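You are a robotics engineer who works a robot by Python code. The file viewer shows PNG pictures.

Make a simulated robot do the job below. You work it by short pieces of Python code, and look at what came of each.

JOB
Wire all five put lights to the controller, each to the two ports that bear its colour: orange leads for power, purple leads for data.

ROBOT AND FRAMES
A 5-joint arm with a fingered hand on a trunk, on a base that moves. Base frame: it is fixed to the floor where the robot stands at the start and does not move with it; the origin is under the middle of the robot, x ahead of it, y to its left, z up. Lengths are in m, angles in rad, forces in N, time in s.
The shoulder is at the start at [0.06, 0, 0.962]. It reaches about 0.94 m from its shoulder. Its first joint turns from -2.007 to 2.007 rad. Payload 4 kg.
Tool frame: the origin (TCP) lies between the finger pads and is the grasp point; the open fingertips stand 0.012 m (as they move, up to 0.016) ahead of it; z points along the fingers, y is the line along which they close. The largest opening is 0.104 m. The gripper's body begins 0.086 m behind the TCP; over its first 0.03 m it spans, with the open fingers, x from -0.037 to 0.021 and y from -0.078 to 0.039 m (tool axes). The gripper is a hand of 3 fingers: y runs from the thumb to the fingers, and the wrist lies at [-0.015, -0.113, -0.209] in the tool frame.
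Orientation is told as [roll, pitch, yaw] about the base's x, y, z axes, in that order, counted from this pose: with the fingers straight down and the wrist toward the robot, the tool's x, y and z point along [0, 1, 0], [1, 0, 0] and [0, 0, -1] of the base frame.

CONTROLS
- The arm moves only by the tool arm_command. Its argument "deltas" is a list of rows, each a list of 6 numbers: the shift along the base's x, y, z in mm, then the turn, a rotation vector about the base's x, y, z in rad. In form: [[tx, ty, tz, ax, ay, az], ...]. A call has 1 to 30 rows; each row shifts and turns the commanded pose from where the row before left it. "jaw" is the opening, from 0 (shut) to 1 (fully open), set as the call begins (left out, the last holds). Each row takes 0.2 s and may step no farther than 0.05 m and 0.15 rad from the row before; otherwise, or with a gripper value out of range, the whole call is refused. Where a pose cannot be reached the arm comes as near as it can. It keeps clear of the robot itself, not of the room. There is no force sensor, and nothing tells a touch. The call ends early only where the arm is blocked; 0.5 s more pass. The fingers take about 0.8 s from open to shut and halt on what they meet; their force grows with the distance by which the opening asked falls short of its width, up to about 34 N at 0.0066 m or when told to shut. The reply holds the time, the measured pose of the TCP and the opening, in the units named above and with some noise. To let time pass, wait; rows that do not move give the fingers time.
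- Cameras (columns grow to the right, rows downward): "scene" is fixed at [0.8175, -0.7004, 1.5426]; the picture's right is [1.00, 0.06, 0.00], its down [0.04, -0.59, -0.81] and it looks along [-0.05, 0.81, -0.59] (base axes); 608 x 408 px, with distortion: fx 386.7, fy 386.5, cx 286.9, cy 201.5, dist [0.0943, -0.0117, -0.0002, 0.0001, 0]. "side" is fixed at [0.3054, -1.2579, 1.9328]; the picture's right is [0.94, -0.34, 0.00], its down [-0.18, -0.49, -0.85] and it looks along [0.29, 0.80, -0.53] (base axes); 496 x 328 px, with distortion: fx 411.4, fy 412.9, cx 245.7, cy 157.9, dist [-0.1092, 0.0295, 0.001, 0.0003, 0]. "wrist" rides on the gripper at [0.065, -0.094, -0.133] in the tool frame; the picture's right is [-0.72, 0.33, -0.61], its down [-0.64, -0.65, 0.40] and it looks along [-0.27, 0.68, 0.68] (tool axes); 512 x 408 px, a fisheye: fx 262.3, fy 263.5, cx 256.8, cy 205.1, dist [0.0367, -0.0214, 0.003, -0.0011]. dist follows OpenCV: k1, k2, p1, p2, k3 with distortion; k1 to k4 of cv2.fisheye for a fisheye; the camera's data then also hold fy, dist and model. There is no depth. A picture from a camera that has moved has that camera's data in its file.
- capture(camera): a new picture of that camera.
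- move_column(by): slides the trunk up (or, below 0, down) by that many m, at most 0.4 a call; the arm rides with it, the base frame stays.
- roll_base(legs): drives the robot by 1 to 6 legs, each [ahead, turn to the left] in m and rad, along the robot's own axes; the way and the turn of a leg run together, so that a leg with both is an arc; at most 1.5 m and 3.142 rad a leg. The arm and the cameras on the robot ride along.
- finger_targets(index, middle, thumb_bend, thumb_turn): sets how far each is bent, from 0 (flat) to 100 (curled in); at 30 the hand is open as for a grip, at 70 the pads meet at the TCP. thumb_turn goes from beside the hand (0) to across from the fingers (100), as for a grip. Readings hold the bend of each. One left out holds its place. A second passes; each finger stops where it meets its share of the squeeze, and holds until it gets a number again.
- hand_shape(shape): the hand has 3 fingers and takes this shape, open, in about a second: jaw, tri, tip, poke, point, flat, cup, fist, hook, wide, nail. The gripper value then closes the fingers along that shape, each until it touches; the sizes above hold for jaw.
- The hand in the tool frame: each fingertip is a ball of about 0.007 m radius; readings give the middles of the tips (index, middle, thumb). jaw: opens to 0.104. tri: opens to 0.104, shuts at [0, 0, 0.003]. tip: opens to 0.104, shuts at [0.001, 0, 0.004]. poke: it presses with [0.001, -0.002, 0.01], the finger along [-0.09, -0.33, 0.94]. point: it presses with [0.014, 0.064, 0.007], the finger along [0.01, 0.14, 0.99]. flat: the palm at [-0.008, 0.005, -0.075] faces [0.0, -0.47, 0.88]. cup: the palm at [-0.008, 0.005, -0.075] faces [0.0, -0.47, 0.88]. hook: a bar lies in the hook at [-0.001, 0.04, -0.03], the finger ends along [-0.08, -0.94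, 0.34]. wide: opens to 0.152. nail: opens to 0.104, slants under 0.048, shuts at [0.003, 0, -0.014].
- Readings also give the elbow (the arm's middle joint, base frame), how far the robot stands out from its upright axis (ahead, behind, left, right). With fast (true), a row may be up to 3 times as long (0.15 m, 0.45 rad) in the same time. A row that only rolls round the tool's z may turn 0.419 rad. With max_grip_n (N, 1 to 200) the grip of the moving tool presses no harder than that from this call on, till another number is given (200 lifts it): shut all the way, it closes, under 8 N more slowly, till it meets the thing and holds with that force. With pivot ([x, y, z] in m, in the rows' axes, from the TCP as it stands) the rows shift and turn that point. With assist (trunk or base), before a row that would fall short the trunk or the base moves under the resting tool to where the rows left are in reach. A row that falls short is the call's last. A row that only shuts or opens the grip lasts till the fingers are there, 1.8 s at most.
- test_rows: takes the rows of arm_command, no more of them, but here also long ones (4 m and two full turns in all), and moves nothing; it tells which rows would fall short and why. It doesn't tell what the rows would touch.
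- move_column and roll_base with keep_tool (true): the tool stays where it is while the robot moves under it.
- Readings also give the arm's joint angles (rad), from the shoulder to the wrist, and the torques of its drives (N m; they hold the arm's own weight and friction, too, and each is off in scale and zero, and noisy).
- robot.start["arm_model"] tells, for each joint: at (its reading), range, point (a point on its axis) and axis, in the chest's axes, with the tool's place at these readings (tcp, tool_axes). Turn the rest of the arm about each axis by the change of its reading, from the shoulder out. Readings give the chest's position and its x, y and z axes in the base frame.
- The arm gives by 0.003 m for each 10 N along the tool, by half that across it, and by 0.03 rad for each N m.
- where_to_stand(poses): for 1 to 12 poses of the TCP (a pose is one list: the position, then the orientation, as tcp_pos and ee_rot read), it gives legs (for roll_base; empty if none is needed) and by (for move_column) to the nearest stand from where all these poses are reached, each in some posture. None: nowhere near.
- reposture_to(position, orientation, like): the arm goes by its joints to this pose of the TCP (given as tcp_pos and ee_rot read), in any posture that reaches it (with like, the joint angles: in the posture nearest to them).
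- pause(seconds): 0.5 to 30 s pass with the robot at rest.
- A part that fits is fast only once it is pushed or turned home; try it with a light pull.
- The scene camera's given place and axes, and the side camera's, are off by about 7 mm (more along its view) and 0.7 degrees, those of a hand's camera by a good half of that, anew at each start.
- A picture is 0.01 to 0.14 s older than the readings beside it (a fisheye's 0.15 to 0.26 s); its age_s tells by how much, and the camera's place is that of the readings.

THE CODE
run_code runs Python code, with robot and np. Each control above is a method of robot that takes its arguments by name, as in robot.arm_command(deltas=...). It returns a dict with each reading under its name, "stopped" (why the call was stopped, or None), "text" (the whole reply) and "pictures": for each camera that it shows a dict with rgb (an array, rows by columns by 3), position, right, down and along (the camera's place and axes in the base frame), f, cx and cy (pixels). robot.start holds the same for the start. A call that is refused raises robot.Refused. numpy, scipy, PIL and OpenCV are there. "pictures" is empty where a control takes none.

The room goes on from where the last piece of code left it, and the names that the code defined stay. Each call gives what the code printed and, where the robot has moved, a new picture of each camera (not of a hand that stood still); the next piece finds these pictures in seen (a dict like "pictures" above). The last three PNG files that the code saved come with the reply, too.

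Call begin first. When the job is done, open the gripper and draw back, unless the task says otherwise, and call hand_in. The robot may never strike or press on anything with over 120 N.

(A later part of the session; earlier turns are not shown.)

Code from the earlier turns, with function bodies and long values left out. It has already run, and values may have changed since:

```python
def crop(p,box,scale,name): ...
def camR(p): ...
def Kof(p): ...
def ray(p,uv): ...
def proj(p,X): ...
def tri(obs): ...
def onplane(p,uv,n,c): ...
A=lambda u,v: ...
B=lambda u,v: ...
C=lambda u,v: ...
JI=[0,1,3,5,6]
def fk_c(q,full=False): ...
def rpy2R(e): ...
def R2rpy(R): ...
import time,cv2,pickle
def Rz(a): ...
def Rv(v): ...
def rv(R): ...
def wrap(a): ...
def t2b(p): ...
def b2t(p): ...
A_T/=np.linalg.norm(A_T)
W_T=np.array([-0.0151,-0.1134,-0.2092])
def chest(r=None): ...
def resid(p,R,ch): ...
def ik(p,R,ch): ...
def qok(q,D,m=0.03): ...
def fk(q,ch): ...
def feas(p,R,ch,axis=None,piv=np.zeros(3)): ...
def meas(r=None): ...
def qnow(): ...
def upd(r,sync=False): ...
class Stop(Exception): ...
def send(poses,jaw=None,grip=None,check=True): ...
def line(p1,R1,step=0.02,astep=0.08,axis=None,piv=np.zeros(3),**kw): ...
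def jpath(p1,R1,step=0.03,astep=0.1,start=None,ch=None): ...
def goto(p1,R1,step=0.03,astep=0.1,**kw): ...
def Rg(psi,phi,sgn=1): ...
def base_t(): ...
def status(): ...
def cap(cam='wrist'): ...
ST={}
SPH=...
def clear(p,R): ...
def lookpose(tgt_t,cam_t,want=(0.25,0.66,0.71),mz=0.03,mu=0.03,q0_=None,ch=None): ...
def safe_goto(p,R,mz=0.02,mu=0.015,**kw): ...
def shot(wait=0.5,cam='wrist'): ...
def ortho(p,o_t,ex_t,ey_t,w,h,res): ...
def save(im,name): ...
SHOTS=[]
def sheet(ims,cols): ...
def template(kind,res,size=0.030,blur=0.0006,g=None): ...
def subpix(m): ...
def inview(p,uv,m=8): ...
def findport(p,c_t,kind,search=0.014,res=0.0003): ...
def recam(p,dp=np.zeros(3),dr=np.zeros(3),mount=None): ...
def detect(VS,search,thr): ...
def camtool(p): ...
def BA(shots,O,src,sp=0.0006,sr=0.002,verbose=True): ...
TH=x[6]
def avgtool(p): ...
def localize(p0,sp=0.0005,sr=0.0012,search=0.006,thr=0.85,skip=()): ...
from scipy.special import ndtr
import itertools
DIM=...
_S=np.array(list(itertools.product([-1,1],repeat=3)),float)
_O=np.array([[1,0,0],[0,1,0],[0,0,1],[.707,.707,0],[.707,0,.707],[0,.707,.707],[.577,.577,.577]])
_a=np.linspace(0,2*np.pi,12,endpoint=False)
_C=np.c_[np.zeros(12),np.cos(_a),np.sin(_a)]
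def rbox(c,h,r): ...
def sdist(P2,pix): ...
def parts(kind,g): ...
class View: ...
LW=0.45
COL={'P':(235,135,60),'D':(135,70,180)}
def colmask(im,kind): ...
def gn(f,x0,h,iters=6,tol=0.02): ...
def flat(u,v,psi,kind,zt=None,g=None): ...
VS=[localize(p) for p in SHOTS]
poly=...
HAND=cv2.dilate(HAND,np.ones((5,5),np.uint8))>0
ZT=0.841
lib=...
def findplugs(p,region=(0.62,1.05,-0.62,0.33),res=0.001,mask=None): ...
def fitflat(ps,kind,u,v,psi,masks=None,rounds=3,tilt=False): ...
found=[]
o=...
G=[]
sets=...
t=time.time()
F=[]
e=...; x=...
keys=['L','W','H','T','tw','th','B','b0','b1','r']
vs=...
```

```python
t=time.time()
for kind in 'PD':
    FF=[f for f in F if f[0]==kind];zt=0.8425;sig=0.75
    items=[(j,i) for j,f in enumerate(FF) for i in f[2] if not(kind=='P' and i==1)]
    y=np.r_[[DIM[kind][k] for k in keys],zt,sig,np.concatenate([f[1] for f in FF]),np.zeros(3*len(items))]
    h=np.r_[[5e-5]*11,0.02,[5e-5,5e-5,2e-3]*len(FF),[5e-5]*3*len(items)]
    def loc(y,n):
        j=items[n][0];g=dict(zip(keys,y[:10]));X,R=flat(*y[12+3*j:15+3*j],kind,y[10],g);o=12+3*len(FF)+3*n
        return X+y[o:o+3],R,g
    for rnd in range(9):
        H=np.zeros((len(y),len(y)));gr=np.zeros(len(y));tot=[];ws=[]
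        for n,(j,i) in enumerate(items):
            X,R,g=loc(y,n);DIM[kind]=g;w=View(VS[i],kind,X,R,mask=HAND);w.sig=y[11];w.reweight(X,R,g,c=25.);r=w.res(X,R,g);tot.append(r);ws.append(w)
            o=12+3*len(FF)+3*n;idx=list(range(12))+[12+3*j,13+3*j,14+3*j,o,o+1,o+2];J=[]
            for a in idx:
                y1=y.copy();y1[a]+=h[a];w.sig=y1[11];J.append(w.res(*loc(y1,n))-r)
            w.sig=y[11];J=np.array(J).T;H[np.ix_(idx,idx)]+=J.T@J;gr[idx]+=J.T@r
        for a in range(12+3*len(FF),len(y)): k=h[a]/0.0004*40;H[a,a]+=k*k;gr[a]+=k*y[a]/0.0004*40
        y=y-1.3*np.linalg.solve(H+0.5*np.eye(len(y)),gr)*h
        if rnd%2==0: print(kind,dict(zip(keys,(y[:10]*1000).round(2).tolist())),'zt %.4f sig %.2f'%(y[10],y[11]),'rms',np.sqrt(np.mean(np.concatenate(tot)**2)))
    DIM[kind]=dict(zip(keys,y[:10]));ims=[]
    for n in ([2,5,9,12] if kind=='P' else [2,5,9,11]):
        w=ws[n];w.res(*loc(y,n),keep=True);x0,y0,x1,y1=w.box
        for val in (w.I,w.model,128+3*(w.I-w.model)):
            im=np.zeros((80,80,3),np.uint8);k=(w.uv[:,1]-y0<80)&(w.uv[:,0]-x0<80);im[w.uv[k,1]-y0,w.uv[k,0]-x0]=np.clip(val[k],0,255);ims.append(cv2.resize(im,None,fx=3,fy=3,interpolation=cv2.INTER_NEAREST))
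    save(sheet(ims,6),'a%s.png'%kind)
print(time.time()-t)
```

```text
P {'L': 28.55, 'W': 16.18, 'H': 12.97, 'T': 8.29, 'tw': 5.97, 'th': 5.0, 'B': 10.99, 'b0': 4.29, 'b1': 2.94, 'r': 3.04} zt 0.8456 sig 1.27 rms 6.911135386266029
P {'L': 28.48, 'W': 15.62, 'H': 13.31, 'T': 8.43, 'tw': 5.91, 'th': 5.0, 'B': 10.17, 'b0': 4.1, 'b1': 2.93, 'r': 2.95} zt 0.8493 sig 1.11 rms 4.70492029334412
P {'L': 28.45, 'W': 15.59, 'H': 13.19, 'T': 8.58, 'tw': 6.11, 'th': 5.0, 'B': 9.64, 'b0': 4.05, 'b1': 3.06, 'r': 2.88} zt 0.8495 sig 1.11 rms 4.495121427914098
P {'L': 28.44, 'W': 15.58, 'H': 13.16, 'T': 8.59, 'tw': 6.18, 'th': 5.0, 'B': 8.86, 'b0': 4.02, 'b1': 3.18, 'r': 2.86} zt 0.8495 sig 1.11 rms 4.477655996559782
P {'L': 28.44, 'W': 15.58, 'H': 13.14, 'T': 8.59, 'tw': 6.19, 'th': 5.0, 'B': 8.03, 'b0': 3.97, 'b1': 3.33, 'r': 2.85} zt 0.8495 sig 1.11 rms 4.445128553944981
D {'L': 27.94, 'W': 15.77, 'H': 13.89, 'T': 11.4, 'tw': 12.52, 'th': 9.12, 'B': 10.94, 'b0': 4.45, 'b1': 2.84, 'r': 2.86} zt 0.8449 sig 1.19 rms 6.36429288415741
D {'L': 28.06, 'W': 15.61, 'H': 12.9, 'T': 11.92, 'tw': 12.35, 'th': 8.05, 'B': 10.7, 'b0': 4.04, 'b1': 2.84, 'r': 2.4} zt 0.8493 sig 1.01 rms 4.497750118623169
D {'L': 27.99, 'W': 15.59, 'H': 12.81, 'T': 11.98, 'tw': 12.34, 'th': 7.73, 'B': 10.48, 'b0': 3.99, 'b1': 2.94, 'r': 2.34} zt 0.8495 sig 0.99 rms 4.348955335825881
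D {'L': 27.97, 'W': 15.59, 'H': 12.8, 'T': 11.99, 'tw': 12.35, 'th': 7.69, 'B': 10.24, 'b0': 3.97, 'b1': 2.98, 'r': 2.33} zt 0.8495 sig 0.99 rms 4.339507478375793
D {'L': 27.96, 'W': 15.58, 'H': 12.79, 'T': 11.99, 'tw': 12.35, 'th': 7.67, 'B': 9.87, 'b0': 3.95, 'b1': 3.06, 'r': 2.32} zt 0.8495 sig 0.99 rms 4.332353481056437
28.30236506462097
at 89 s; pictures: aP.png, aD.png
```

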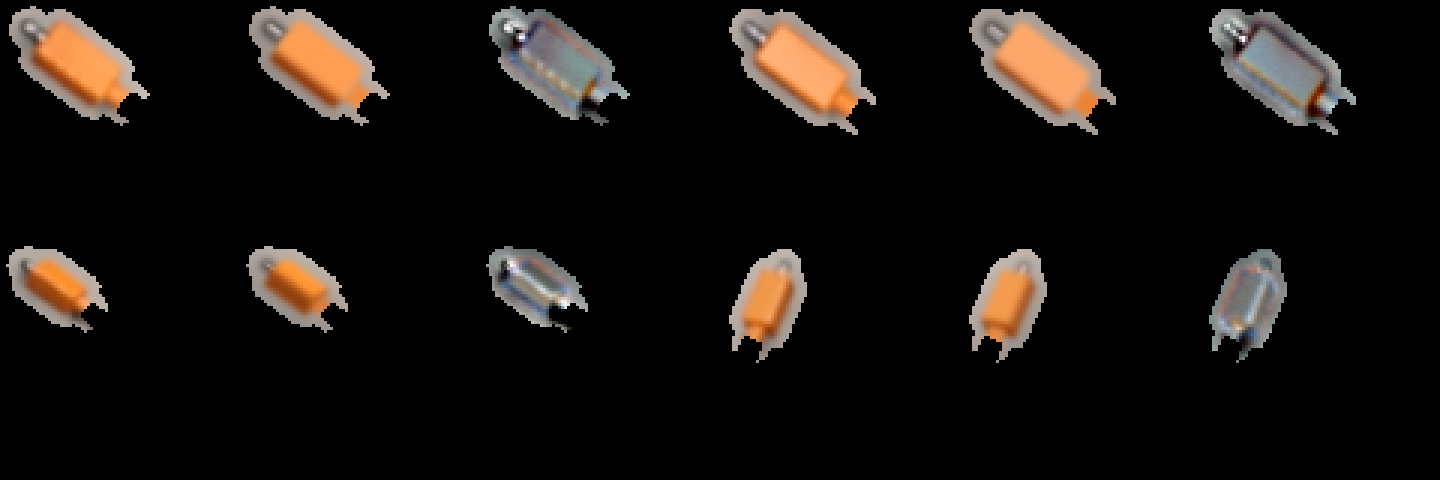

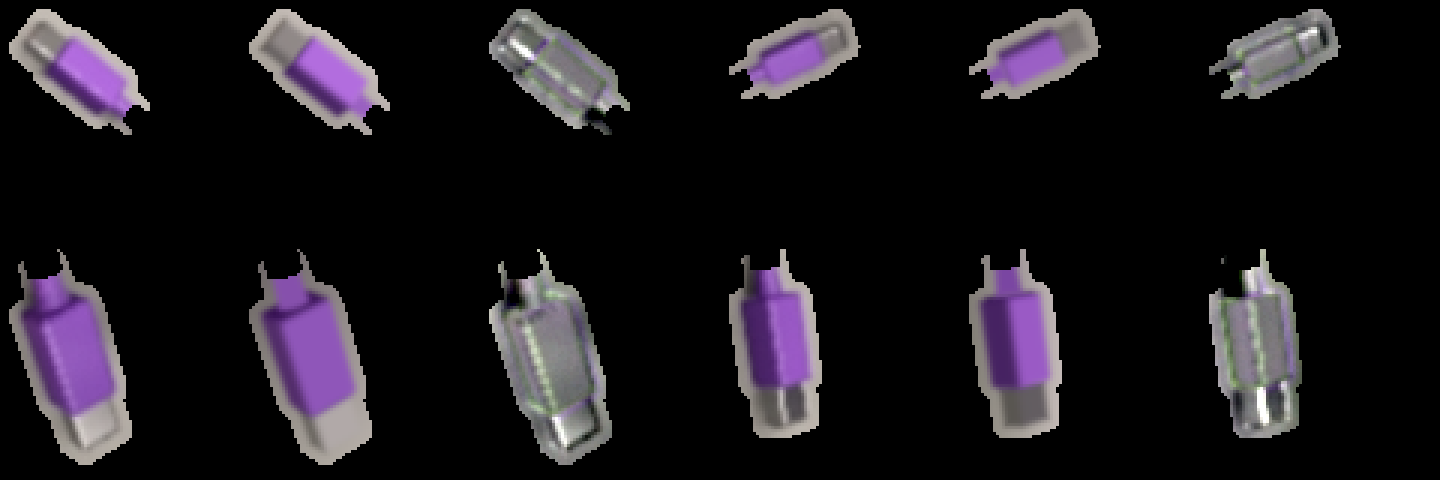

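```python
ZT=0.8495
DIM={'P':dict(L=0.0283,W=0.0156,H=0.0130,T=0.0088,tw=0.0059,th=0.0059,B=0.0108,b0=0.0041,b1=0.0029,r=0.0027),
     'D':dict(L=0.028,W=0.0156,H=0.0129,T=0.012,tw=0.0123,th=0.0078,B=0.0108,b0=0.0040,b1=0.0029,r=0.0024)}
for n in ('lib5.py','lib6.py'):
    t=open(n).read().replace('s.sig=0.75','s.sig=1.05').replace('(5,1.0),(4,0.75),(4,0.75)','(5,1.3),(4,1.05),(4,1.05)')
    if n=='lib5.py': t=t[:t.index('DIM={')]+'DIM='+repr(DIM)+'\n'+t[t.index('_S=np.array'):]
    open(n,'w').write(t);exec(t)
def gotoq(q,**kw): return send(jpath(*fk(np.array(q,float),chest()),0.04,0.12),**kw)
FL=[]
pc,Rc=ST['cmd'];safe_goto(pc+[0,0,0.2],Rc)
for q in ([-0.6,0.2,1.3,1.0,0.3],[-1.7,0.3,1.1,1.0,0.0],[-1.7,0.3,1.1,0.9,1.4],[0.5,0.2,1.3,1.0,-1.5],[1.7,0.3,1.1,1.0,-1.5],[1.7,0.3,1.1,1.0,0.5]):
    gotoq(q);FL.append(recam(shot()));print(ST['r']['stands out'])
ims=[]
for p in FL:
    q=dict(p);im=p['rgb'].copy();im[HAND]=0;q['rgb']=im
    o=ortho(q,[0.2,0.1,0],[0,-1,0],[-1,0,0],3.0,2.0,0.006)
    for v in np.arange(-1,1.6,0.5): cv2.line(o,(int((1.6-v)/0.006),0),(int((1.6-v)/0.006),400),(0,255,0),1)
    for u in np.arange(-0.5,1.1,0.5): cv2.line(o,(0,int((1.2-u)/0.006)),(600,int((1.2-u)/0.006)),(0,255,0),1)
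    ims.append(o)
save(sheet(ims,3),'a.png');save(sheet([p['rgb'] for p in FL],3),'b.png')
```

```text
[0.574, 0.286, 0.37, 0.326]
[0.286, 0.286, 0.647, 0.326]
[0.286, 0.286, 0.676, 0.326]
Traceback (most recent call last):
  File "code18", line 13, in <module>
    gotoq(q);FL.append(recam(shot()));print(ST['r']['stands out'])
    ~~~~~^^^
  File "code18", line 9, in gotoq
    def gotoq(q,**kw): return send(jpath(*fk(np.array(q,float),chest()),0.04,0.12),**kw)
                                   ~~~~~^^^^^^^^^^^^^^^^^^^^^^^^^^^^^^^^^^^^^^^^^^
Stop: path out of range [-1.4254 -0.3552  1.778   0.9257  0.7001] 0.495
at 101 s; pictures: scene, wrist, side
```

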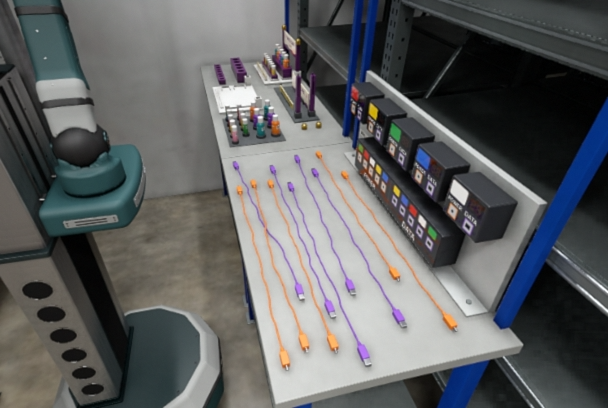

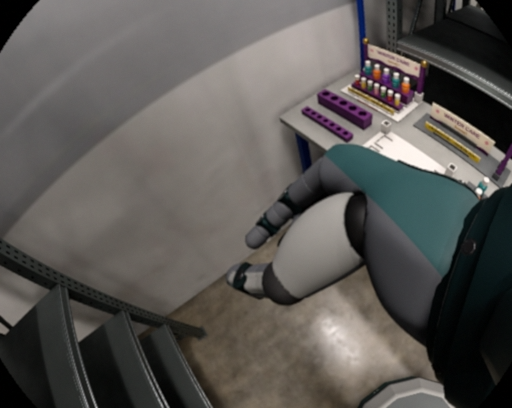

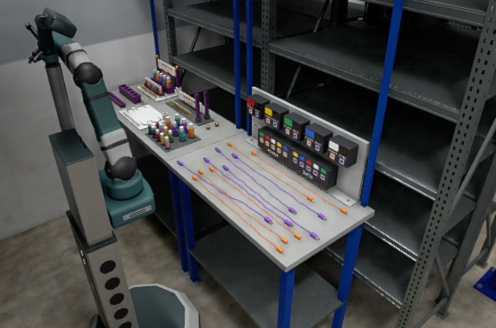

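```python
lib=r'''
def gotoq(q,**kw):
    ch=chest();qa,_=ik(*feas(*ST['cmd'],ch),ch);q=np.array(q,float);n=int(np.ceil(np.abs(q-qa).max()/0.05))+1
    while True:
        ps=[fk(qa+(q-qa)*i/n,ch) for i in range(1,n+1)];pr=[ST['cmd']]+ps[:-1]
        if max(np.linalg.norm(rv(a[1]@b[1].T)) for a,b in zip(ps,pr))<0.13 and max(np.linalg.norm(a[0]-b[0]) for a,b in zip(ps,pr))<0.045: break
        n+=2
    return send(ps,**kw)
'''
open('lib7.py','w').write(lib);exec(lib)
for q in ([0.5,0.2,1.3,1.0,-0.5],[1.7,0.3,1.1,1.0,-1.5],[1.7,0.3,1.1,1.0,0.5]):
    gotoq(q);FL.append(recam(shot()));print(ST['r']['stands out'])
ims=[]
for p in FL:
    q=dict(p);im=p['rgb'].copy();im[HAND]=0;q['rgb']=im
    o=ortho(q,[0.2,0.1,0],[0,-1,0],[-1,0,0],3.0,2.0,0.006)
    for v in np.arange(-1,1.6,0.5): cv2.line(o,(int((1.6-v)/0.006),0),(int((1.6-v)/0.006),400),(0,255,0),1)
    for u in np.arange(-0.5,1.1,0.5): cv2.line(o,(0,int((1.2-u)/0.006)),(600,int((1.2-u)/0.006)),(0,255,0),1)
    ims.append(o)
save(sheet(ims,3),'a.png');save(sheet([p['rgb'] for p in FL],3),'b.png')
```

```text
[0.606, 0.286, 0.326, 0.326]
[0.286, 0.286, 0.326, 0.643]
[0.286, 0.286, 0.326, 0.654]
at 128 s; pictures: scene, wrist, side, a.png, b.png
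```

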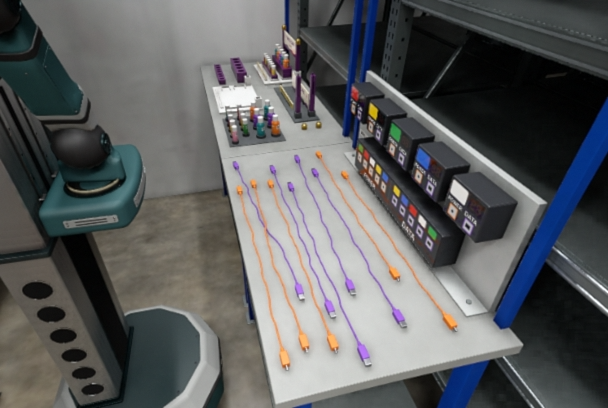

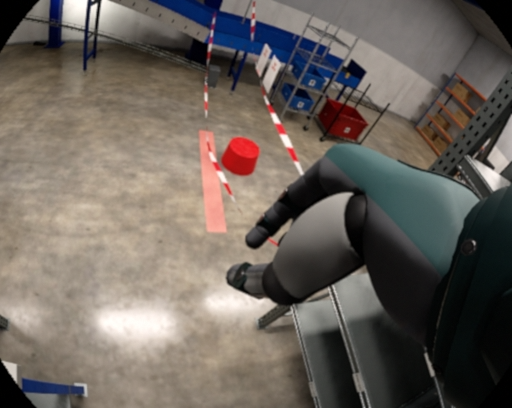

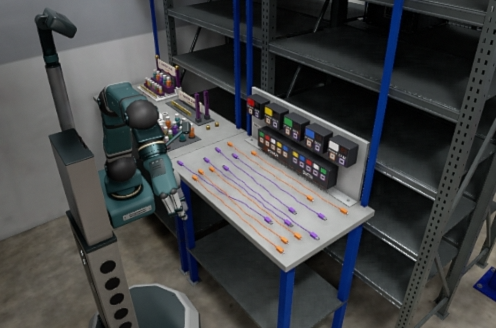

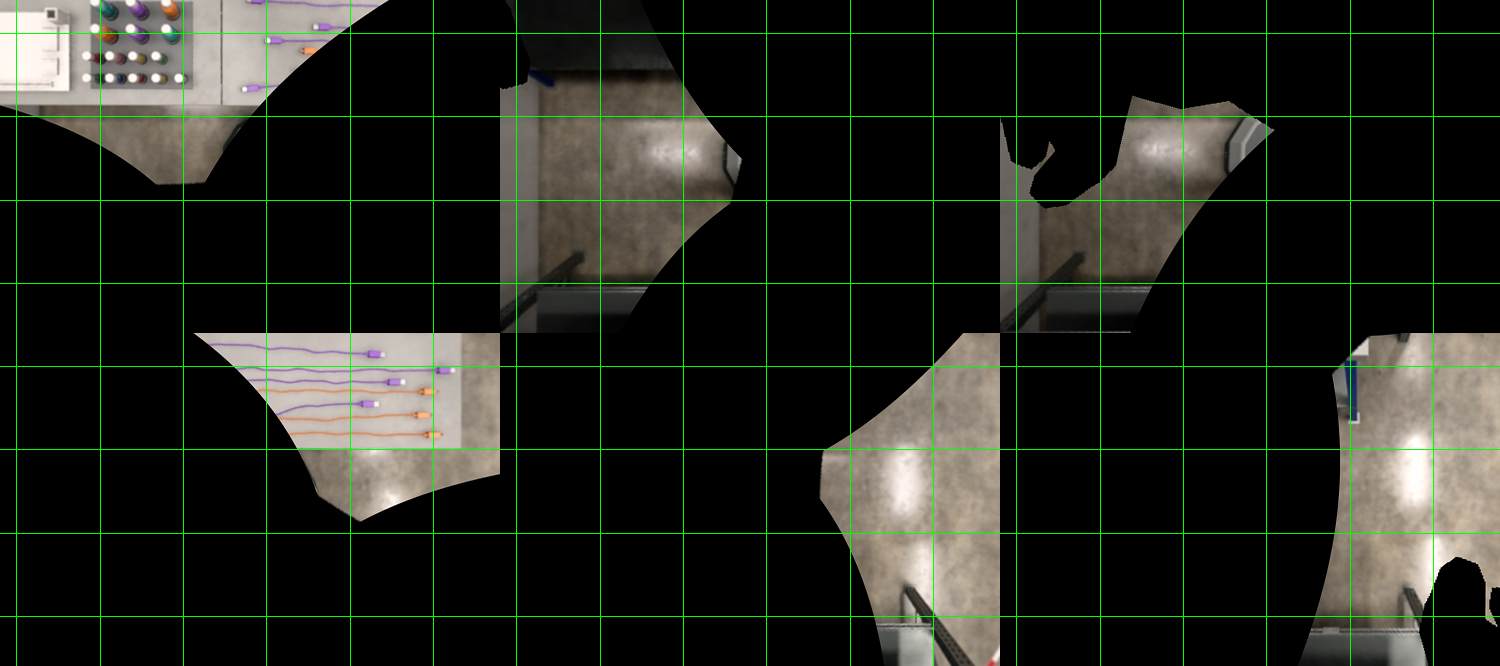

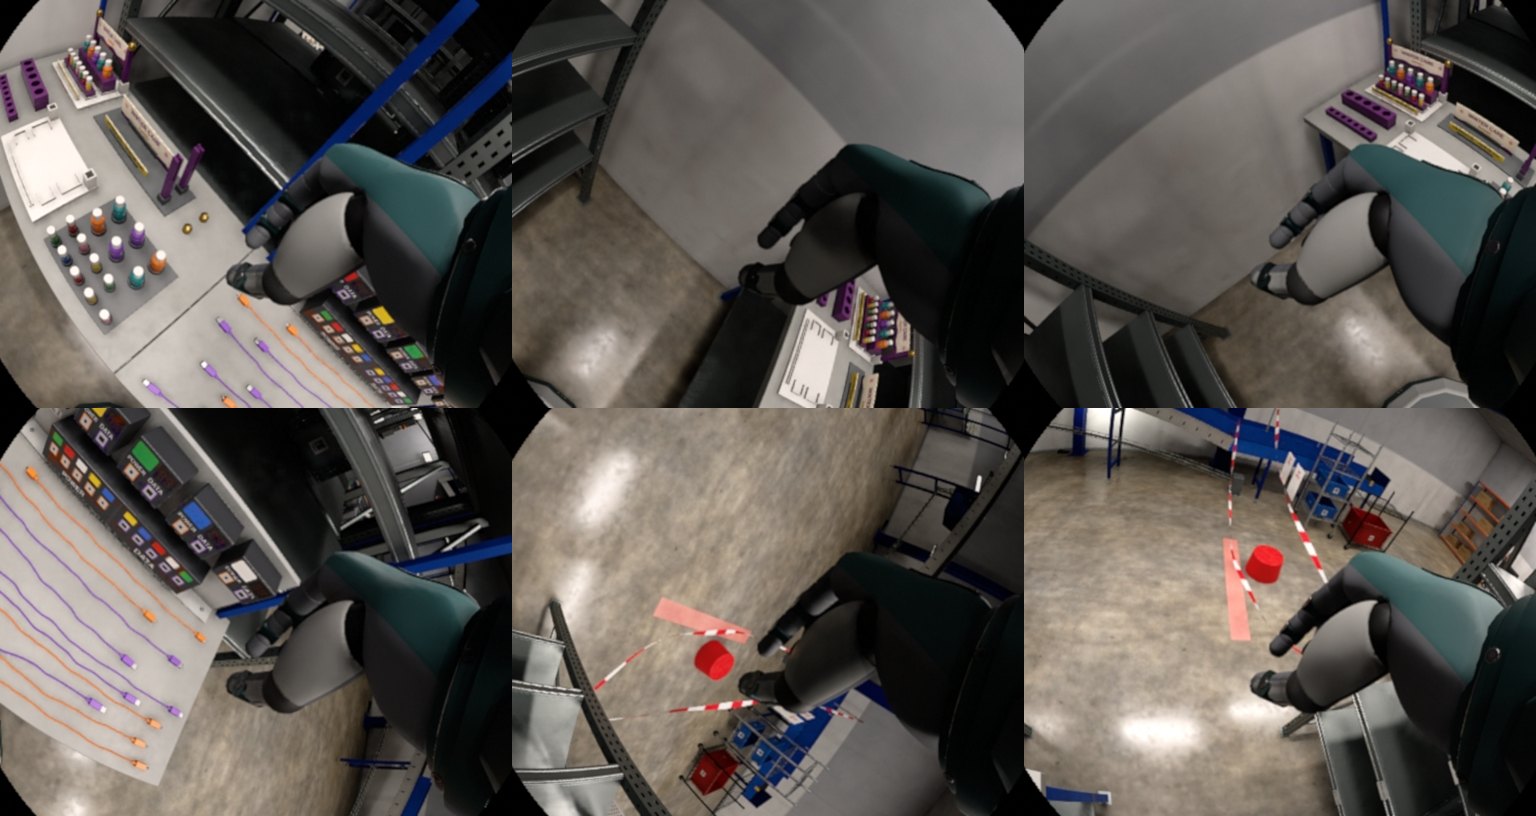

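```python
lib=r'''
def Rhub(psi):
    """roll axis straight down, held plug (phi 50 deg) heading about psi"""
    a=A_T;d=np.array([np.cos(PHI),0,np.sin(PHI)]);e1=d-a*(d@a);e1/=np.linalg.norm(e1)
    Tm=np.array([e1,np.cross(-a,e1),-a]).T
    return Rz(psi+TH)@Tm.T
PHI=np.radians(50)
'''
open('lib8.py','w').write(lib);exec(lib)
gotoq([0.3,0.3,1.6,0.9,0.3])
safe_goto(t2b([0.76,-0.05,1.0]),Rhub(np.radians(45)));status()
for i in range(3):
    p=cap();print(b2t(camtool(p)[0]),b2t(p['tool'][0]))
t=time.time();c0=ST['r']['clock']
h=base_t()[2]
r=upd(robot.roll_base(legs=[[0,float(-np.pi/2-h)]],keep_tool=True));print(r['text']);status();print(time.time()-t,r['clock']-c0)
```

```text
tcp_t [ 0.763  -0.0486  1.0005] err mm [2.9988 1.3992 0.5   ] deg [-0.12 -0.26 -0.09] base [ 0.2488 -0.0096 -0.0361] chest z 1.1111 w 0.0185 q [0.124 0.328 1.89  0.918 1.244]
[ 0.764  -0.0484  1.0002] [ 0.763  -0.0486  1.0005]
[ 0.764  -0.0484  1.0002] [ 0.763  -0.0486  1.0005]
[ 0.764  -0.0484  1.0002] [ 0.763  -0.0486  1.0005]
clock: 149.4
tcp_pos: [0.7448, 0.1711, 1.0009]
ee_rot: [0.006, 0.644, -1.121]
gripper_width: 0.0185
shape: tip
bend: [64.0, 93.0, 63.0, 100.0]
fingertips: [[0.0002, 0.0148, 0.0041], [-0.0091, -0.0034, -0.0467], [0.0009, -0.0173, 0.0031]]
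joint angles: [-1.543, 0.469, 0.0, 1.674, 0.0, 0.995, 1.375]
joint torques: [-0.34, -16.3, 0.24, -7.51, -0.02, -0.1, 0.04]
elbow: [0.4397, 0.0549, 1.3961]
trunk travel left (down, up): [-0.624, 0.366]
robot x, y, heading: [0.2394, 0.0686, -1.3]
stands out: [0.286, 0.286, 0.597, 0.326]
chest position: [0.2396, 0.066, 1.111]
chest axes: [[0.2727, -0.9621, 0.0001], [0.9621, 0.2727, -0.0002], [0.0002, 0.0001, 1.0]]
tcp_t [ 0.7616 -0.0629  1.0009] err mm [  1.6114 -12.8512   0.9   ] deg [-0.06 -0.29 -1.44] base [ 0.2489 -0.0072 -1.6081] chest z 1.111 w 0.0185 q [-1.543  0.469  1.674  0.995  1.375]
8.717602491378784 13.0
at 149 s; pictures: scene, wrist, side
```

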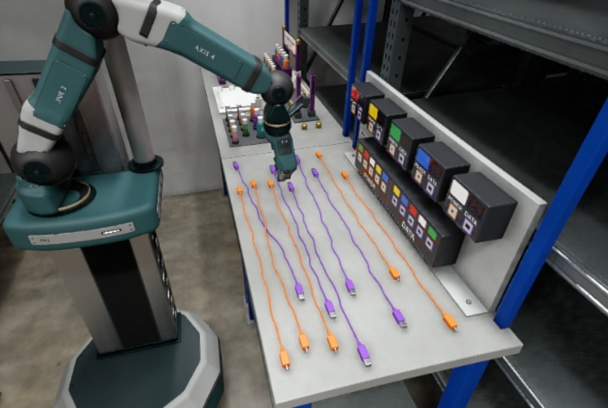

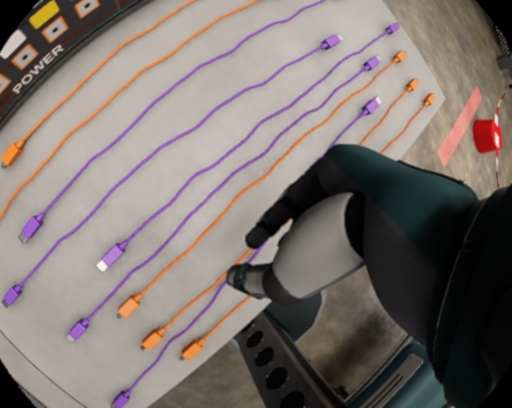

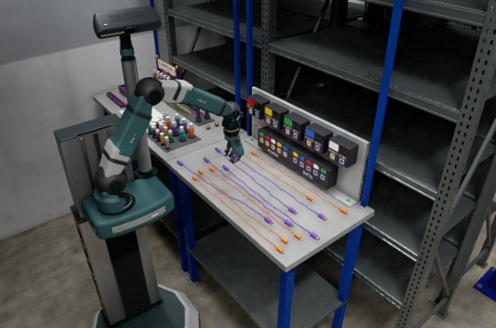

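```python
lib=r'''
LANE=0.275
def leg(a,t,keep=False):
    if abs(a)<0.0015 and abs(t)<0.004: return
    kw={'keep_tool':True} if keep else {}
    r=upd(robot.roll_base(legs=[[float(a),float(t)]],**kw),True)
    if r['stopped']: raise Stop(r['text'])
def turn_to(h,keep=False,tol=0.02):
    for i in range(3):
        d=h-base_t()[2]
        if abs(d)<tol: break
        if abs(d)>3.1: d=np.sign(d)*3.1
        leg(0,d*(0.985 if abs(d)>0.5 else 1),keep)
def armline(p,R):
    """wrist point and heading of the arm's plane (table frame) that the pose needs"""
    W=b2t(p+R@W_T);a=b2t(R@A_T);return W,np.arctan2(a[1],a[0])
def stand_for(p,R,ub=0.33,rmin=0.40):
    W,az=armline(p,R);ub=max(0.10,min(ub,W[0]-rmin*np.cos(az)-0.06))
    return ub,W[1]-(W[0]-ub-0.06)*np.tan(az)
def azerr(p,R):
    W,az=armline(p,R);c,Rc=chest();sh=b2t(c+Rc@[0.06,0,0]);return wrap(np.arctan2(*(W-sh)[1::-1])-az)
def travelpose():
    p,R=ST['cmd']
    if p[2]<1.02: line(p+[0,0,1.02-p[2]],R,step=0.03)
    q=qnow();gotoq([np.clip(q[0],-0.5,0.5),0.05,1.75,1.1,np.clip(q[4],-1.3,1.3)])
def slide(v1,h,u1,keep):
    """along the lane to v1, facing about h (+-90 deg), ending at depth u1"""
    b=base_t();dv=v1-b[1]
    if abs(dv)<0.004: return
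    du=np.clip(u1-b[0],-0.25*abs(dv),0.25*abs(dv));sg=np.sign(dv*h);hh=np.arctan2(sg*dv,sg*du)
    turn_to(hh,keep,tol=0.05);b=base_t();d=(v1-b[1])/np.sin(b[2])
    while abs(d)>1.45: leg(np.sign(d)*1.0,0,keep);b=base_t();d=(v1-b[1])/np.sin(b[2])
    leg(d,0,keep)
def finish(p,R,ub,keep):
    W,az=armline(p,R)
    def miss(b,h,s): return (b[1]+(s+0.06)*np.sin(h))-(W[1]-(W[0]-b[0]-(s+0.06)*np.cos(h))*np.tan(az))
    for it in range(2):
        b=base_t();hs=np.radians(np.arange(-14,14.01,0.25));best=None
        for u1 in np.arange(ub-0.02,ub+0.0121,0.002):
            for h in hs:
                s_=(u1-b[0])/np.cos(h);c=(miss(b,h,s_)/0.002)**2+((u1-ub)/0.012)**2+(h/0.2)**2
                if best is None or c<best[0]: best=(c,h,s_)
        turn_to(best[1],keep,tol=0.012);leg(best[2],0,keep)
        if abs(azerr(p,R))<np.radians(0.45): break
def drive_for(p,R,ub=0.33,keep=False,rmin=0.40,vh=None):
    ub,v1=stand_for(p,R,ub,rmin);b=base_t();lane=min(LANE,ub)
    if abs(v1-b[1])>0.025 or abs(b[2])>0.5:
        if not keep: travelpose()
        if b[0]>LANE+0.015 and abs(b[2])<0.5: leg((LANE-b[0])/np.cos(b[2]),0,keep)
        if not keep: slide(v1,-np.pi/2 if abs(b[2])<0.5 else np.sign(b[2])*np.pi/2,lane,False)
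        else:
            vh=b2t(ST['cmd'][0]+ST['cmd'][1]@W_T)[1];v0=base_t()[1]
            if max(v0,v1)<vh+0.12: slide(v1,np.pi/2,lane,True)
            elif min(v0,v1)>vh-0.12: slide(v1,-np.pi/2,lane,True)
            else:
                h=np.pi/2 if v0<v1 else -np.pi/2
                slide(vh,h,lane,True);slide(v1,-h,lane,True)
    finish(p,R,ub,keep)
    print('stand',base_t(),'wanted %.3f %.3f'%(ub,v1),'az err deg %.2f'%np.degrees(azerr(p,R)))
PIN=np.array([0.0005,-0.0012,0.0036]);BACK=0.0165;ZTIP=0.0082
def grasp_pose(u,v,psi,phi=None,sgn=1,skew=0.,back=None):
    R=Rg(psi+skew,PHI if phi is None else phi,sgn);back=back or BACK
    return t2b([u-back*np.cos(psi),v-back*np.sin(psi),ZT+ZTIP])-R@PIN,R
def jaw_for(w): return w/0.104
'''
open('lib9.py','w').write(lib);exec(lib)
p,R=grasp_pose(0.9766,0.2441,1.588);print(stand_for(p,R))
t=time.time();drive_for(p,R);status();print(time.time()-t)
```

```text
(0.33, np.float64(-0.4499383895010273))
stand [ 0.3327 -0.442  -0.0231] wanted 0.330 -0.450 az err deg -0.18
tcp_t [ 0.8019 -0.1963  1.1756] err mm [0. 0. 0.] deg [0. 0. 0.] base [ 0.3327 -0.442  -0.0231] chest z 1.1105 w 0.0185 q [-0.489  0.079  1.717  1.098  1.318]
9.123379945755005
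at 165 s; pictures: scene, wrist, side
```

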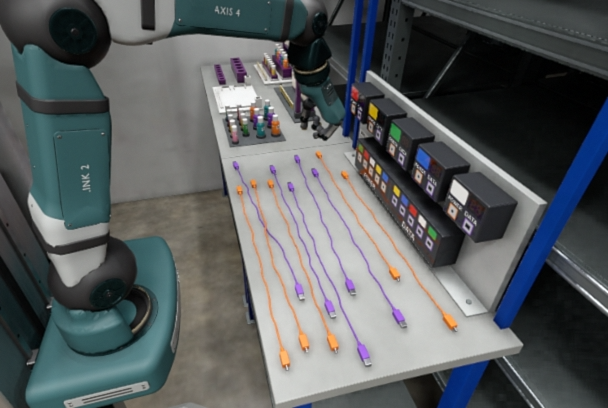

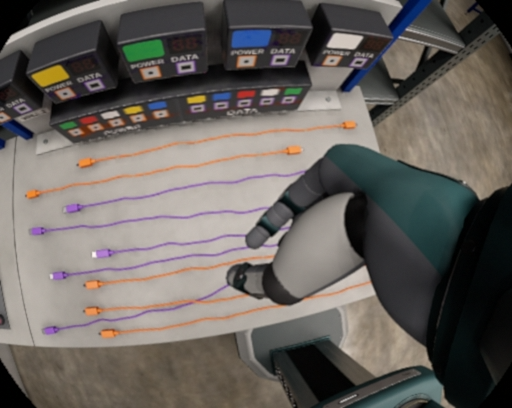

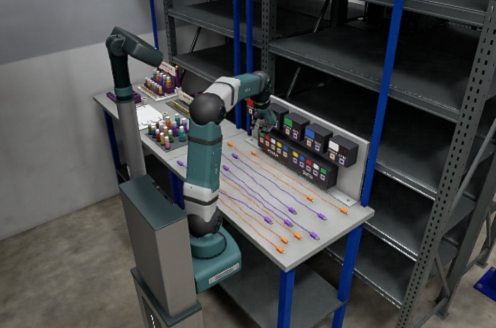

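```python
upd(robot.move_column(by=-0.06),True)
lib=r'''
def dvec(psi): return t2b([np.cos(psi),np.sin(psi),0])
EZ=np.array([0,0,1.])
def best_tool(p): return p['tool2']
def settle(p1,R1,n=2,tol=0.0007,axis=None):
    """go to the pose and take out what the readings show to be left"""
    for i in range(n):
        p,R=meas();e=p1-p
        if np.linalg.norm(e)<tol: break
        pc,Rc=ST['cmd'];line(pc+e,Rc,axis=axis)
    return b2t(meas()[0]-p1)*1000
'''
open('lib10.py','w').write(lib);exec(lib)
cur=dict(kind='P',u=0.9766,v=0.2441,psi=1.588)
p,R=grasp_pose(cur['u'],cur['v'],cur['psi']);d=dvec(cur['psi'])
print(ik(*feas(p,R,chest()),chest()))
safe_goto(p-0.04*d+0.08*EZ,R,jaw=jaw_for(0.026))
line(p-0.04*d+0.025*EZ,R);w=localize(shot());status();print(w['ports'],w['locd']*1000,ST['r']['fingertips'])
x,e,vs,(X,Rp)=fitflat([w],'P',cur['u'],cur['v'],cur['psi']);print(x,e)
save(vs[0].picture(X,Rp,k=6,size=150),'a.png')
```

```text
(array([-0.8326,  1.4565,  0.4159,  0.2374,  1.1025]), np.float64(0.6944771810354285))
Traceback (most recent call last):
  File "code22", line 19, in <module>
    safe_goto(p-0.04*d+0.08*EZ,R,jaw=jaw_for(0.026))
    ~~~~~~~~~^^^^^^^^^^^^^^^^^^^^^^^^^^^^^^^^^^^^^^^
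Stop: path not clear [0.079  0.0125]
at 166 s; pictures: scene, wrist, side
```

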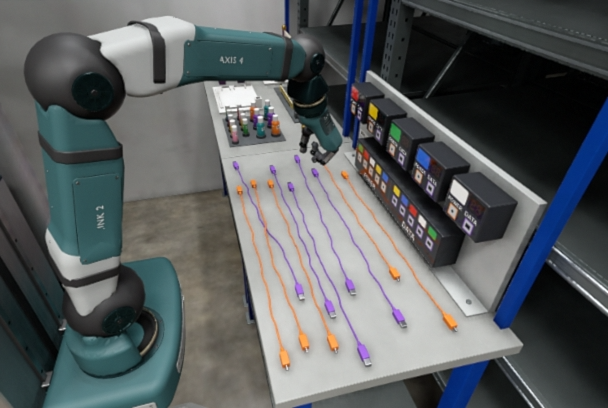

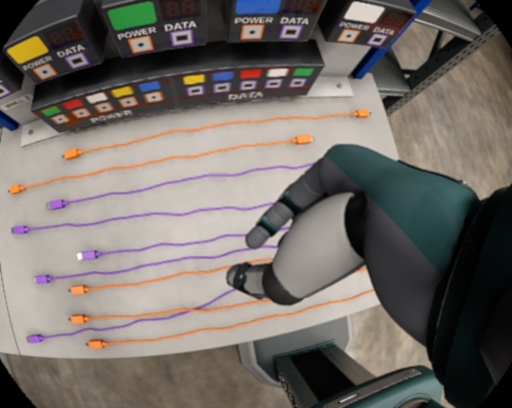

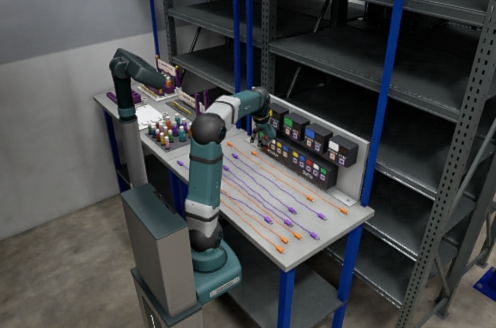

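```python
lib=r'''
BOX=np.array([[1.0535,1.2,-0.39,0.112,0.85,0.99],[1.0535,1.2,-0.47,0.195,1.02,1.13],[1.10,1.3,-0.60,0.40,0.85,2.0],[0.66,1.1,0.36,1.3,0.85,0.945],[0.98,1.2,0.45,1.3,0.85,1.05]])
def clear(p,R):
    c=(p+SPH[:,:3]@R.T)@Rz(TH);r=SPH[:,3]
    d=np.maximum(np.maximum(BOX[None,:,0::2]-c[:,None],c[:,None]-BOX[None,:,1::2]),0)
    return (c[:,2]-r-ZT).min(),(np.linalg.norm(d,axis=2).min(1)-r).min()
def stand_for(p,R,ub=None,rmin=0.40):
    W,az=armline(p,R)
    if ub is None:
        dz=W[2]-ST['r']['chest position'][2];r=np.sqrt(0.655**2-dz*dz)
        ub=np.clip(W[0]-r*np.cos(az)-0.06,0.29,0.355)
    ub=max(0.10,min(ub,W[0]-rmin*np.cos(az)-0.06))
    return ub,W[1]-(W[0]-ub-0.06)*np.tan(az)
def finish(p,R,ub,keep):
    W,az=armline(p,R)
    def miss(b,h,s): return (b[1]+(s+0.06)*np.sin(h))-(W[1]-(W[0]-b[0]-(s+0.06)*np.cos(h))*np.tan(az))
    for it in range(3):
        b=base_t();hs=np.radians(np.arange(-14,14.01,0.25));best=None
        for u1 in np.arange(ub-0.016,ub+0.0121,0.002):
            for h in hs:
                if u1+0.286*np.cos(h)+0.14*abs(np.sin(h))>0.654: continue
                s_=(u1-b[0])/np.cos(h);c=(miss(b,h,s_)/0.002)**2+((u1-ub)/0.008)**2+(h/0.2)**2
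                if best is None or c<best[0]: best=(c,h,s_)
        turn_to(best[1],keep,tol=0.012);leg(best[2],0,keep)
        if abs(azerr(p,R))<np.radians(0.45): break
        if it==1 and abs(azerr(p,R))<np.radians(0.8): break
        if it==1: leg(-0.06,0,keep)
_df=drive_for
def drive_for(p,R,ub=None,keep=False,rmin=0.40): return _df(p,R,ub,keep,rmin)
'''
open('lib11.py','w').write(lib);exec(lib)
leg(-0.08,0)
drive_for(p,R)
print(ik(*feas(p,R,chest()),chest()))
safe_goto(p-0.04*d+0.08*EZ,R,jaw=jaw_for(0.026),mu=0.01)
line(p-0.04*d+0.025*EZ,R);w=localize(shot());status();print(w['ports'],w['locd']*1000,ST['r']['fingertips'])
x,e,vs,(X,Rp)=fitflat([w],'P',cur['u'],cur['v'],cur['psi']);print(x,e)
save(vs[0].picture(X,Rp,k=6,size=150),'a.png')
```

```text
stand [ 0.3551 -0.4328  0.1039] wanted 0.355 -0.424 az err deg 0.34
(array([-0.7115,  1.2365,  0.8549,  0.0185,  1.1055]), np.float64(0.6625585814078213))
tcp_t [0.979  0.1848 0.8844] err mm [ 0.1331  0.2437 -0.231 ] deg [ 0.09  0.22 -0.12] base [ 0.355  -0.4327  0.1039] chest z 1.0505 w 0.0274 q [-0.681  1.077  1.098 -0.061  1.093]
['Cr_P'] [-0.047   0.1041 -0.141   0.0808  0.0859  0.0366] [[0.0003, 0.0195, 0.0041], [-0.0091, -0.0034, -0.0467], [-0.0004, -0.0215, 0.0029]]
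[0.9722 0.2431 1.568 ] 3.536266367472219
at 175 s; pictures: scene, wrist, side, a.png
```

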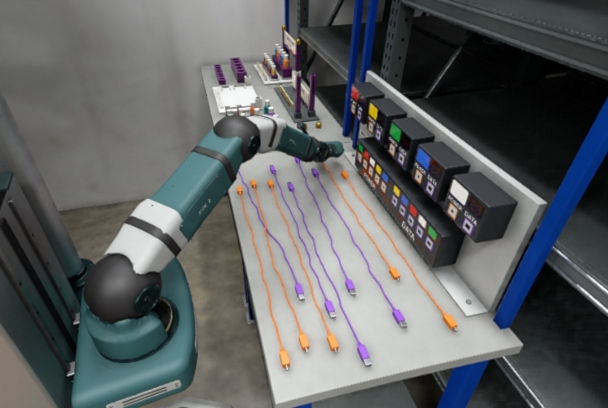

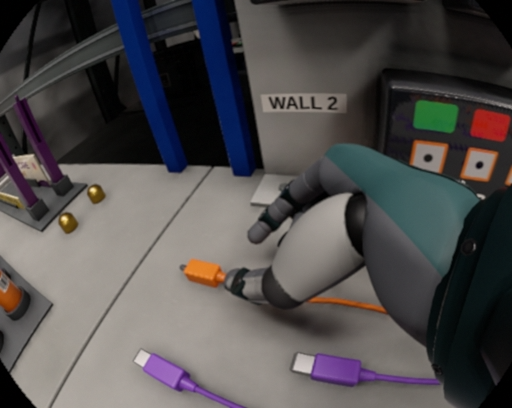

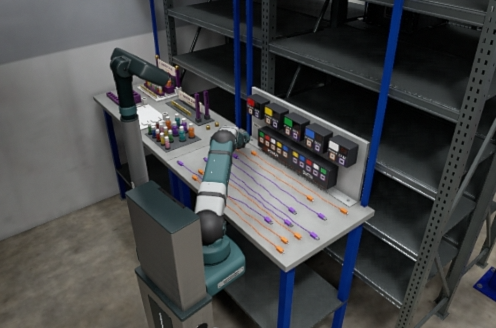

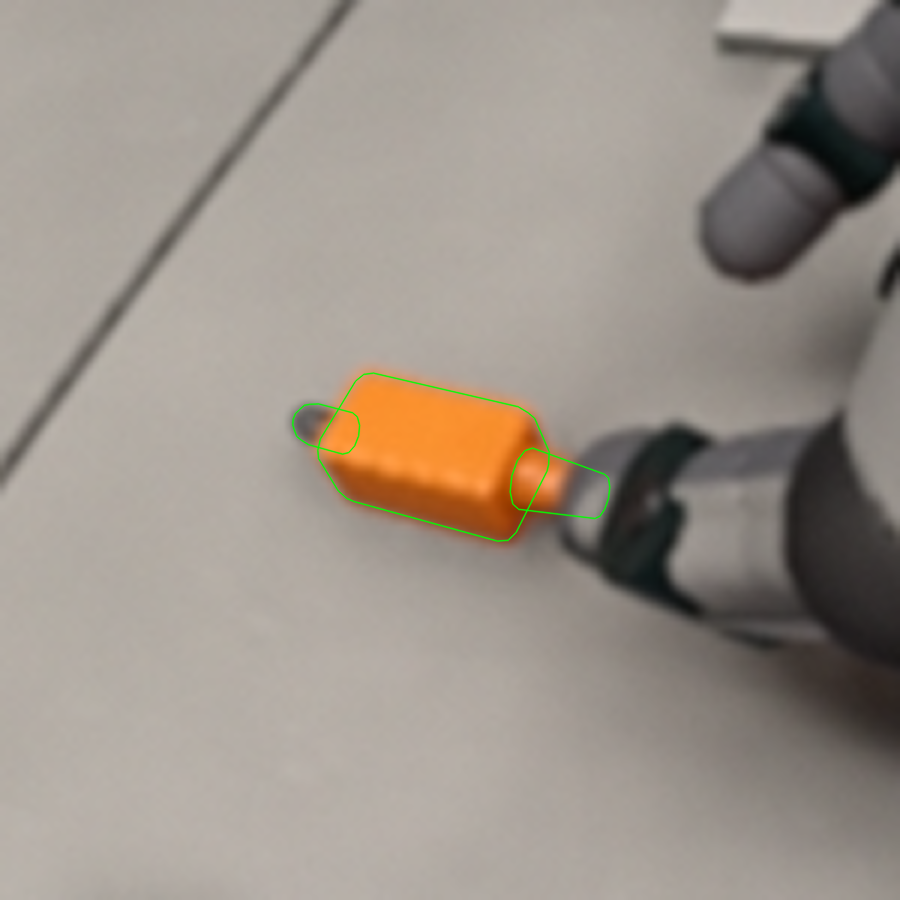

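```python
cur.update(u=x[0],v=x[1],psi=x[2])
p,R=grasp_pose(cur['u'],cur['v'],cur['psi']);p,R=feas(p,R,chest(),axis=R[:,1],piv=PIN);print(np.degrees(np.arccos(-R[2,2])))
line(p+0.012*EZ,R,step=0.012);print(settle(p+0.012*EZ,R))
pc,Rc=ST['cmd'];line(pc-0.012*EZ,Rc,step=0.004);print(settle(p,R));w=localize(shot());status()
print(ST['r']['joint torques'],b2t(w['tool2'][0]-p)*1000)
X,Rp=flat(cur['u'],cur['v'],cur['psi'],'P');vw=View(w,'P',X,Rp)
save(vw.picture(X,Rp,k=6,size=150),'a.png')
```

```text
54.086522436101006
[0.8873 1.2795 0.4933]
[-2.028  -0.6261  0.1933]
tcp_t [0.9714 0.2228 0.8599] err mm [ 1.0183 -0.3855  2.1666] deg [ 0.19  0.01 -0.19] base [ 0.355  -0.4327  0.1039] chest z 1.0505 w 0.0233 q [-0.719  1.211  0.948 -0.103  1.164]
[-0.43, -20.49, 0.13, -6.14, -0.05, 0.05, -0.17] [-1.9751 -0.1293  0.2059]
at 180 s; pictures: scene, wrist, side, a.png
```

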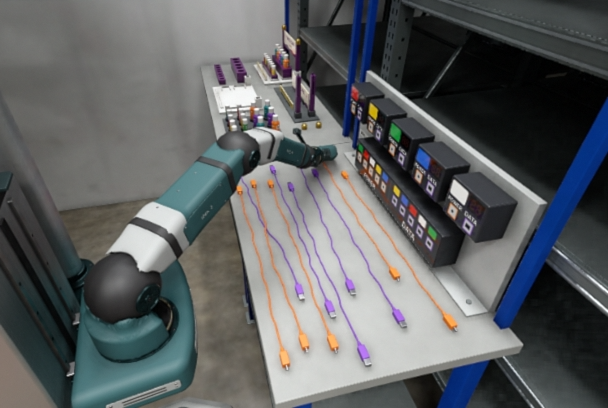

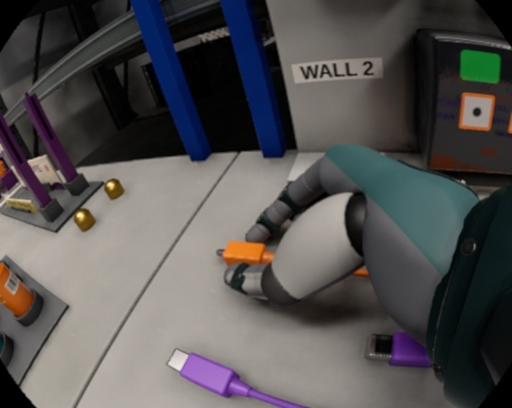

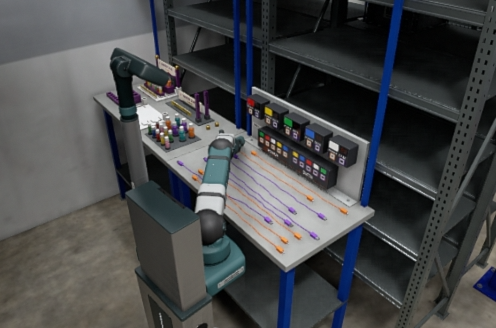

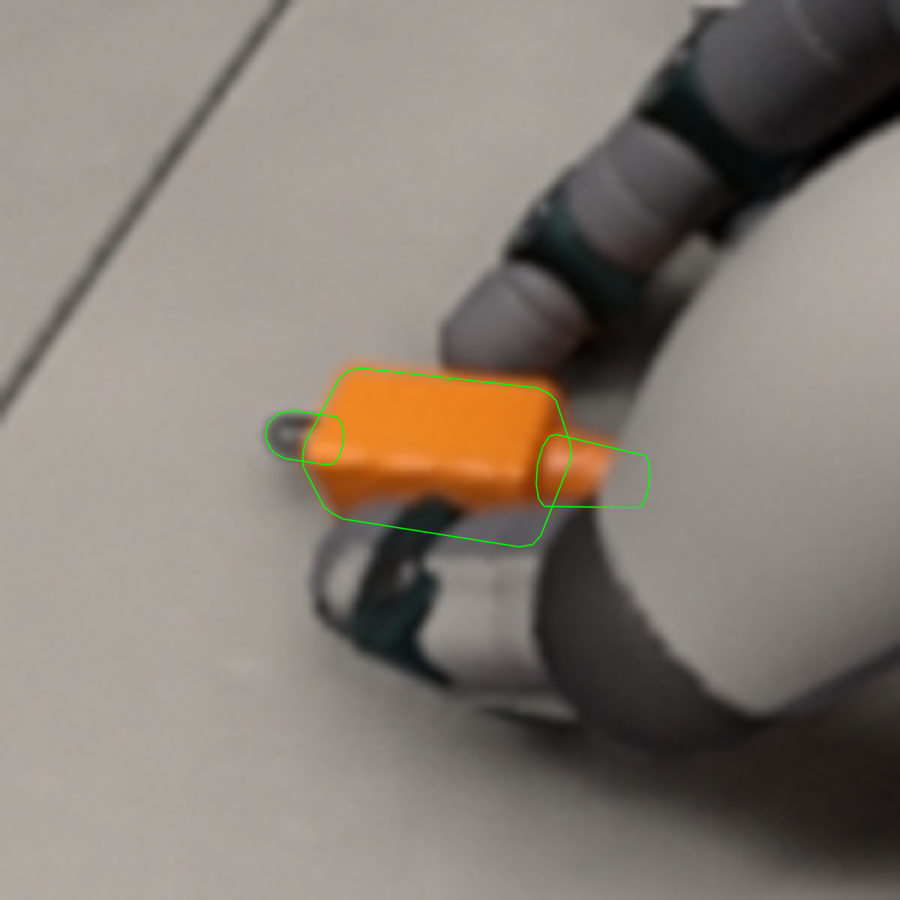

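```python
print(ST['r']['fingertips'],ST['r']['bend'])
for i in range(5):
    pc,Rc=ST['cmd'];r=line(pc+0.001*EZ,Rc);print('cmd z %.4f'%ST['cmd'][0][2],b2t(r['tcp_pos']),r['gripper_width'],r['fingertips'],[r['joint torques'][i] for i in JI])
```

```text
[[0.0015, 0.0163, 0.0033], [-0.0097, -0.0038, -0.0489], [0.0006, -0.0182, 0.003]] [62.0, 94.0, 62.0, 100.0]
cmd z 0.8587 [0.9714 0.2229 0.86  ] 0.0245 [[0.0019, 0.0175, 0.0034], [-0.0097, -0.0038, -0.0489], [0.0006, -0.0182, 0.003]] [-0.61, -22.16, -6.7, -0.25, -0.13]
cmd z 0.8597 [0.9715 0.2231 0.8601] 0.0247 [[0.0004, 0.0177, 0.0027], [-0.0097, -0.0038, -0.0489], [0.0006, -0.0182, 0.003]] [-0.51, -21.65, -6.85, -0.33, -0.13]
cmd z 0.8607 [0.9725 0.2233 0.8606] 0.025 [[0.0004, 0.0177, 0.0027], [-0.0097, -0.0038, -0.0489], [0.0013, -0.0186, 0.0035]] [-0.56, -23.93, -7.31, -0.65, -0.07]
cmd z 0.8617 [0.9718 0.2215 0.8608] 0.025 [[0.0002, 0.0193, 0.0036], [-0.0097, -0.0038, -0.0489], [0.0013, -0.0186, 0.0035]] [-0.46, -23.63, -7.96, -0.63, -0.02]
cmd z 0.8627 [0.9714 0.2211 0.861 ] 0.026 [[0.0002, 0.0193, 0.0036], [-0.0082, -0.0035, -0.0486], [-0.0002, -0.0201, 0.0025]] [-0.45, -24.62, -8.41, -1.03, -0.02]
at 183 s; pictures: scene, wrist, side
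```

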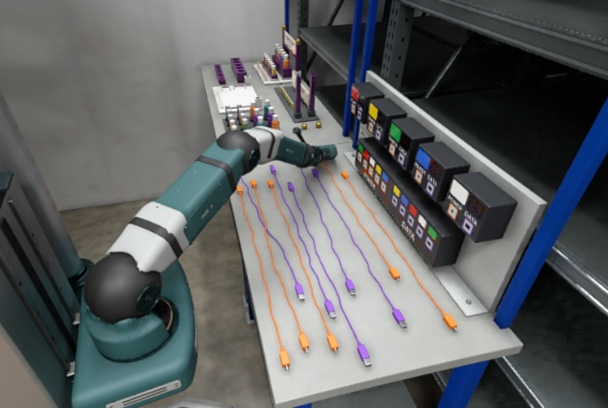

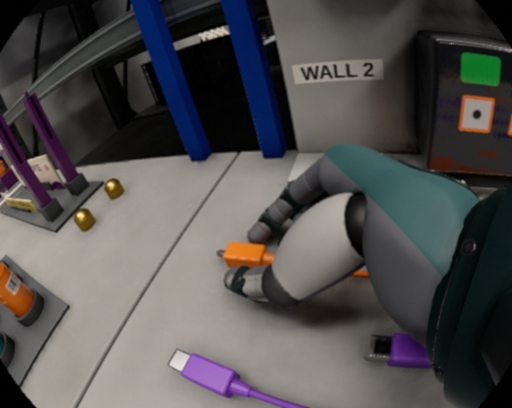

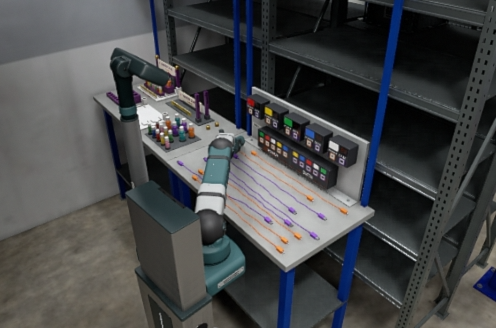

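```python
def hold(n=3,**kw): return send([ST['cmd']]*n,**kw)
r=hold(3,jaw=0.0,grip=25);print(r['text']);w1=localize(shot())
pc,Rc=ST['cmd'];r=line(pc+0.04*EZ,Rc,step=0.008);print(r['gripper_width'],r['fingertips']);w2=localize(shot());status()
vw=View(w1,'P',X,Rp);a=vw.picture(X,Rp,k=6,size=110)
x0,y0=(vw.box[0]+vw.box[2])//2-55,(vw.box[1]+vw.box[3])//2-55
save(np.hstack([a,cv2.resize(w2['rgb'][y0:y0+110,x0:x0+110],None,fx=6,fy=6,interpolation=cv2.INTER_CUBIC)]),'a.png')
```

```text
clock: 184.5
tcp_pos: [0.8586, 0.5054, 0.8611]
ee_rot: [0.945, 0.005, 0.303]
gripper_width: 0.0111
shape: tip
bend: [66.0, 99.0, 67.0, 100.0]
fingertips: [[0.001, 0.0115, 0.0038], [-0.0084, -0.0034, -0.0567], [0.0006, -0.0118, 0.002]]
joint angles: [-0.719, 1.204, 0.0, 0.951, 0.0, -0.094, 1.162]
joint torques: [-0.4, -24.95, 0.15, -8.31, -0.04, -1.0, 0.01]
elbow: [0.6665, 0.018, 1.1363]
joints allow a turn about the tool's z of: [0.0, 0.0]
trunk travel left (down, up): [-0.563, 0.427]
robot x, y, heading: [0.4695, -0.3047, 0.412]
stands out: [0.715, 0.286, 0.608, 0.326]
chest position: [0.4719, -0.3049, 1.0505]
chest axes: [[0.9178, 0.3971, -0.0001], [-0.3971, 0.9178, -0.0003], [0.0, 0.0003, 1.0]]
0.011 [[0.001, 0.0115, 0.0038], [-0.0081, -0.0018, -0.0571], [0.0006, -0.0118, 0.002]]
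tcp_t [0.971  0.2237 0.9033] err mm [0.5939 0.5891 0.5666] deg [ 0.02  0.25 -0.12] base [ 0.355  -0.4327  0.1039] chest z 1.0505 w 0.011 q [-0.721  1.127  0.979 -0.045  1.164]
at 187 s; pictures: scene, wrist, side, a.png
```

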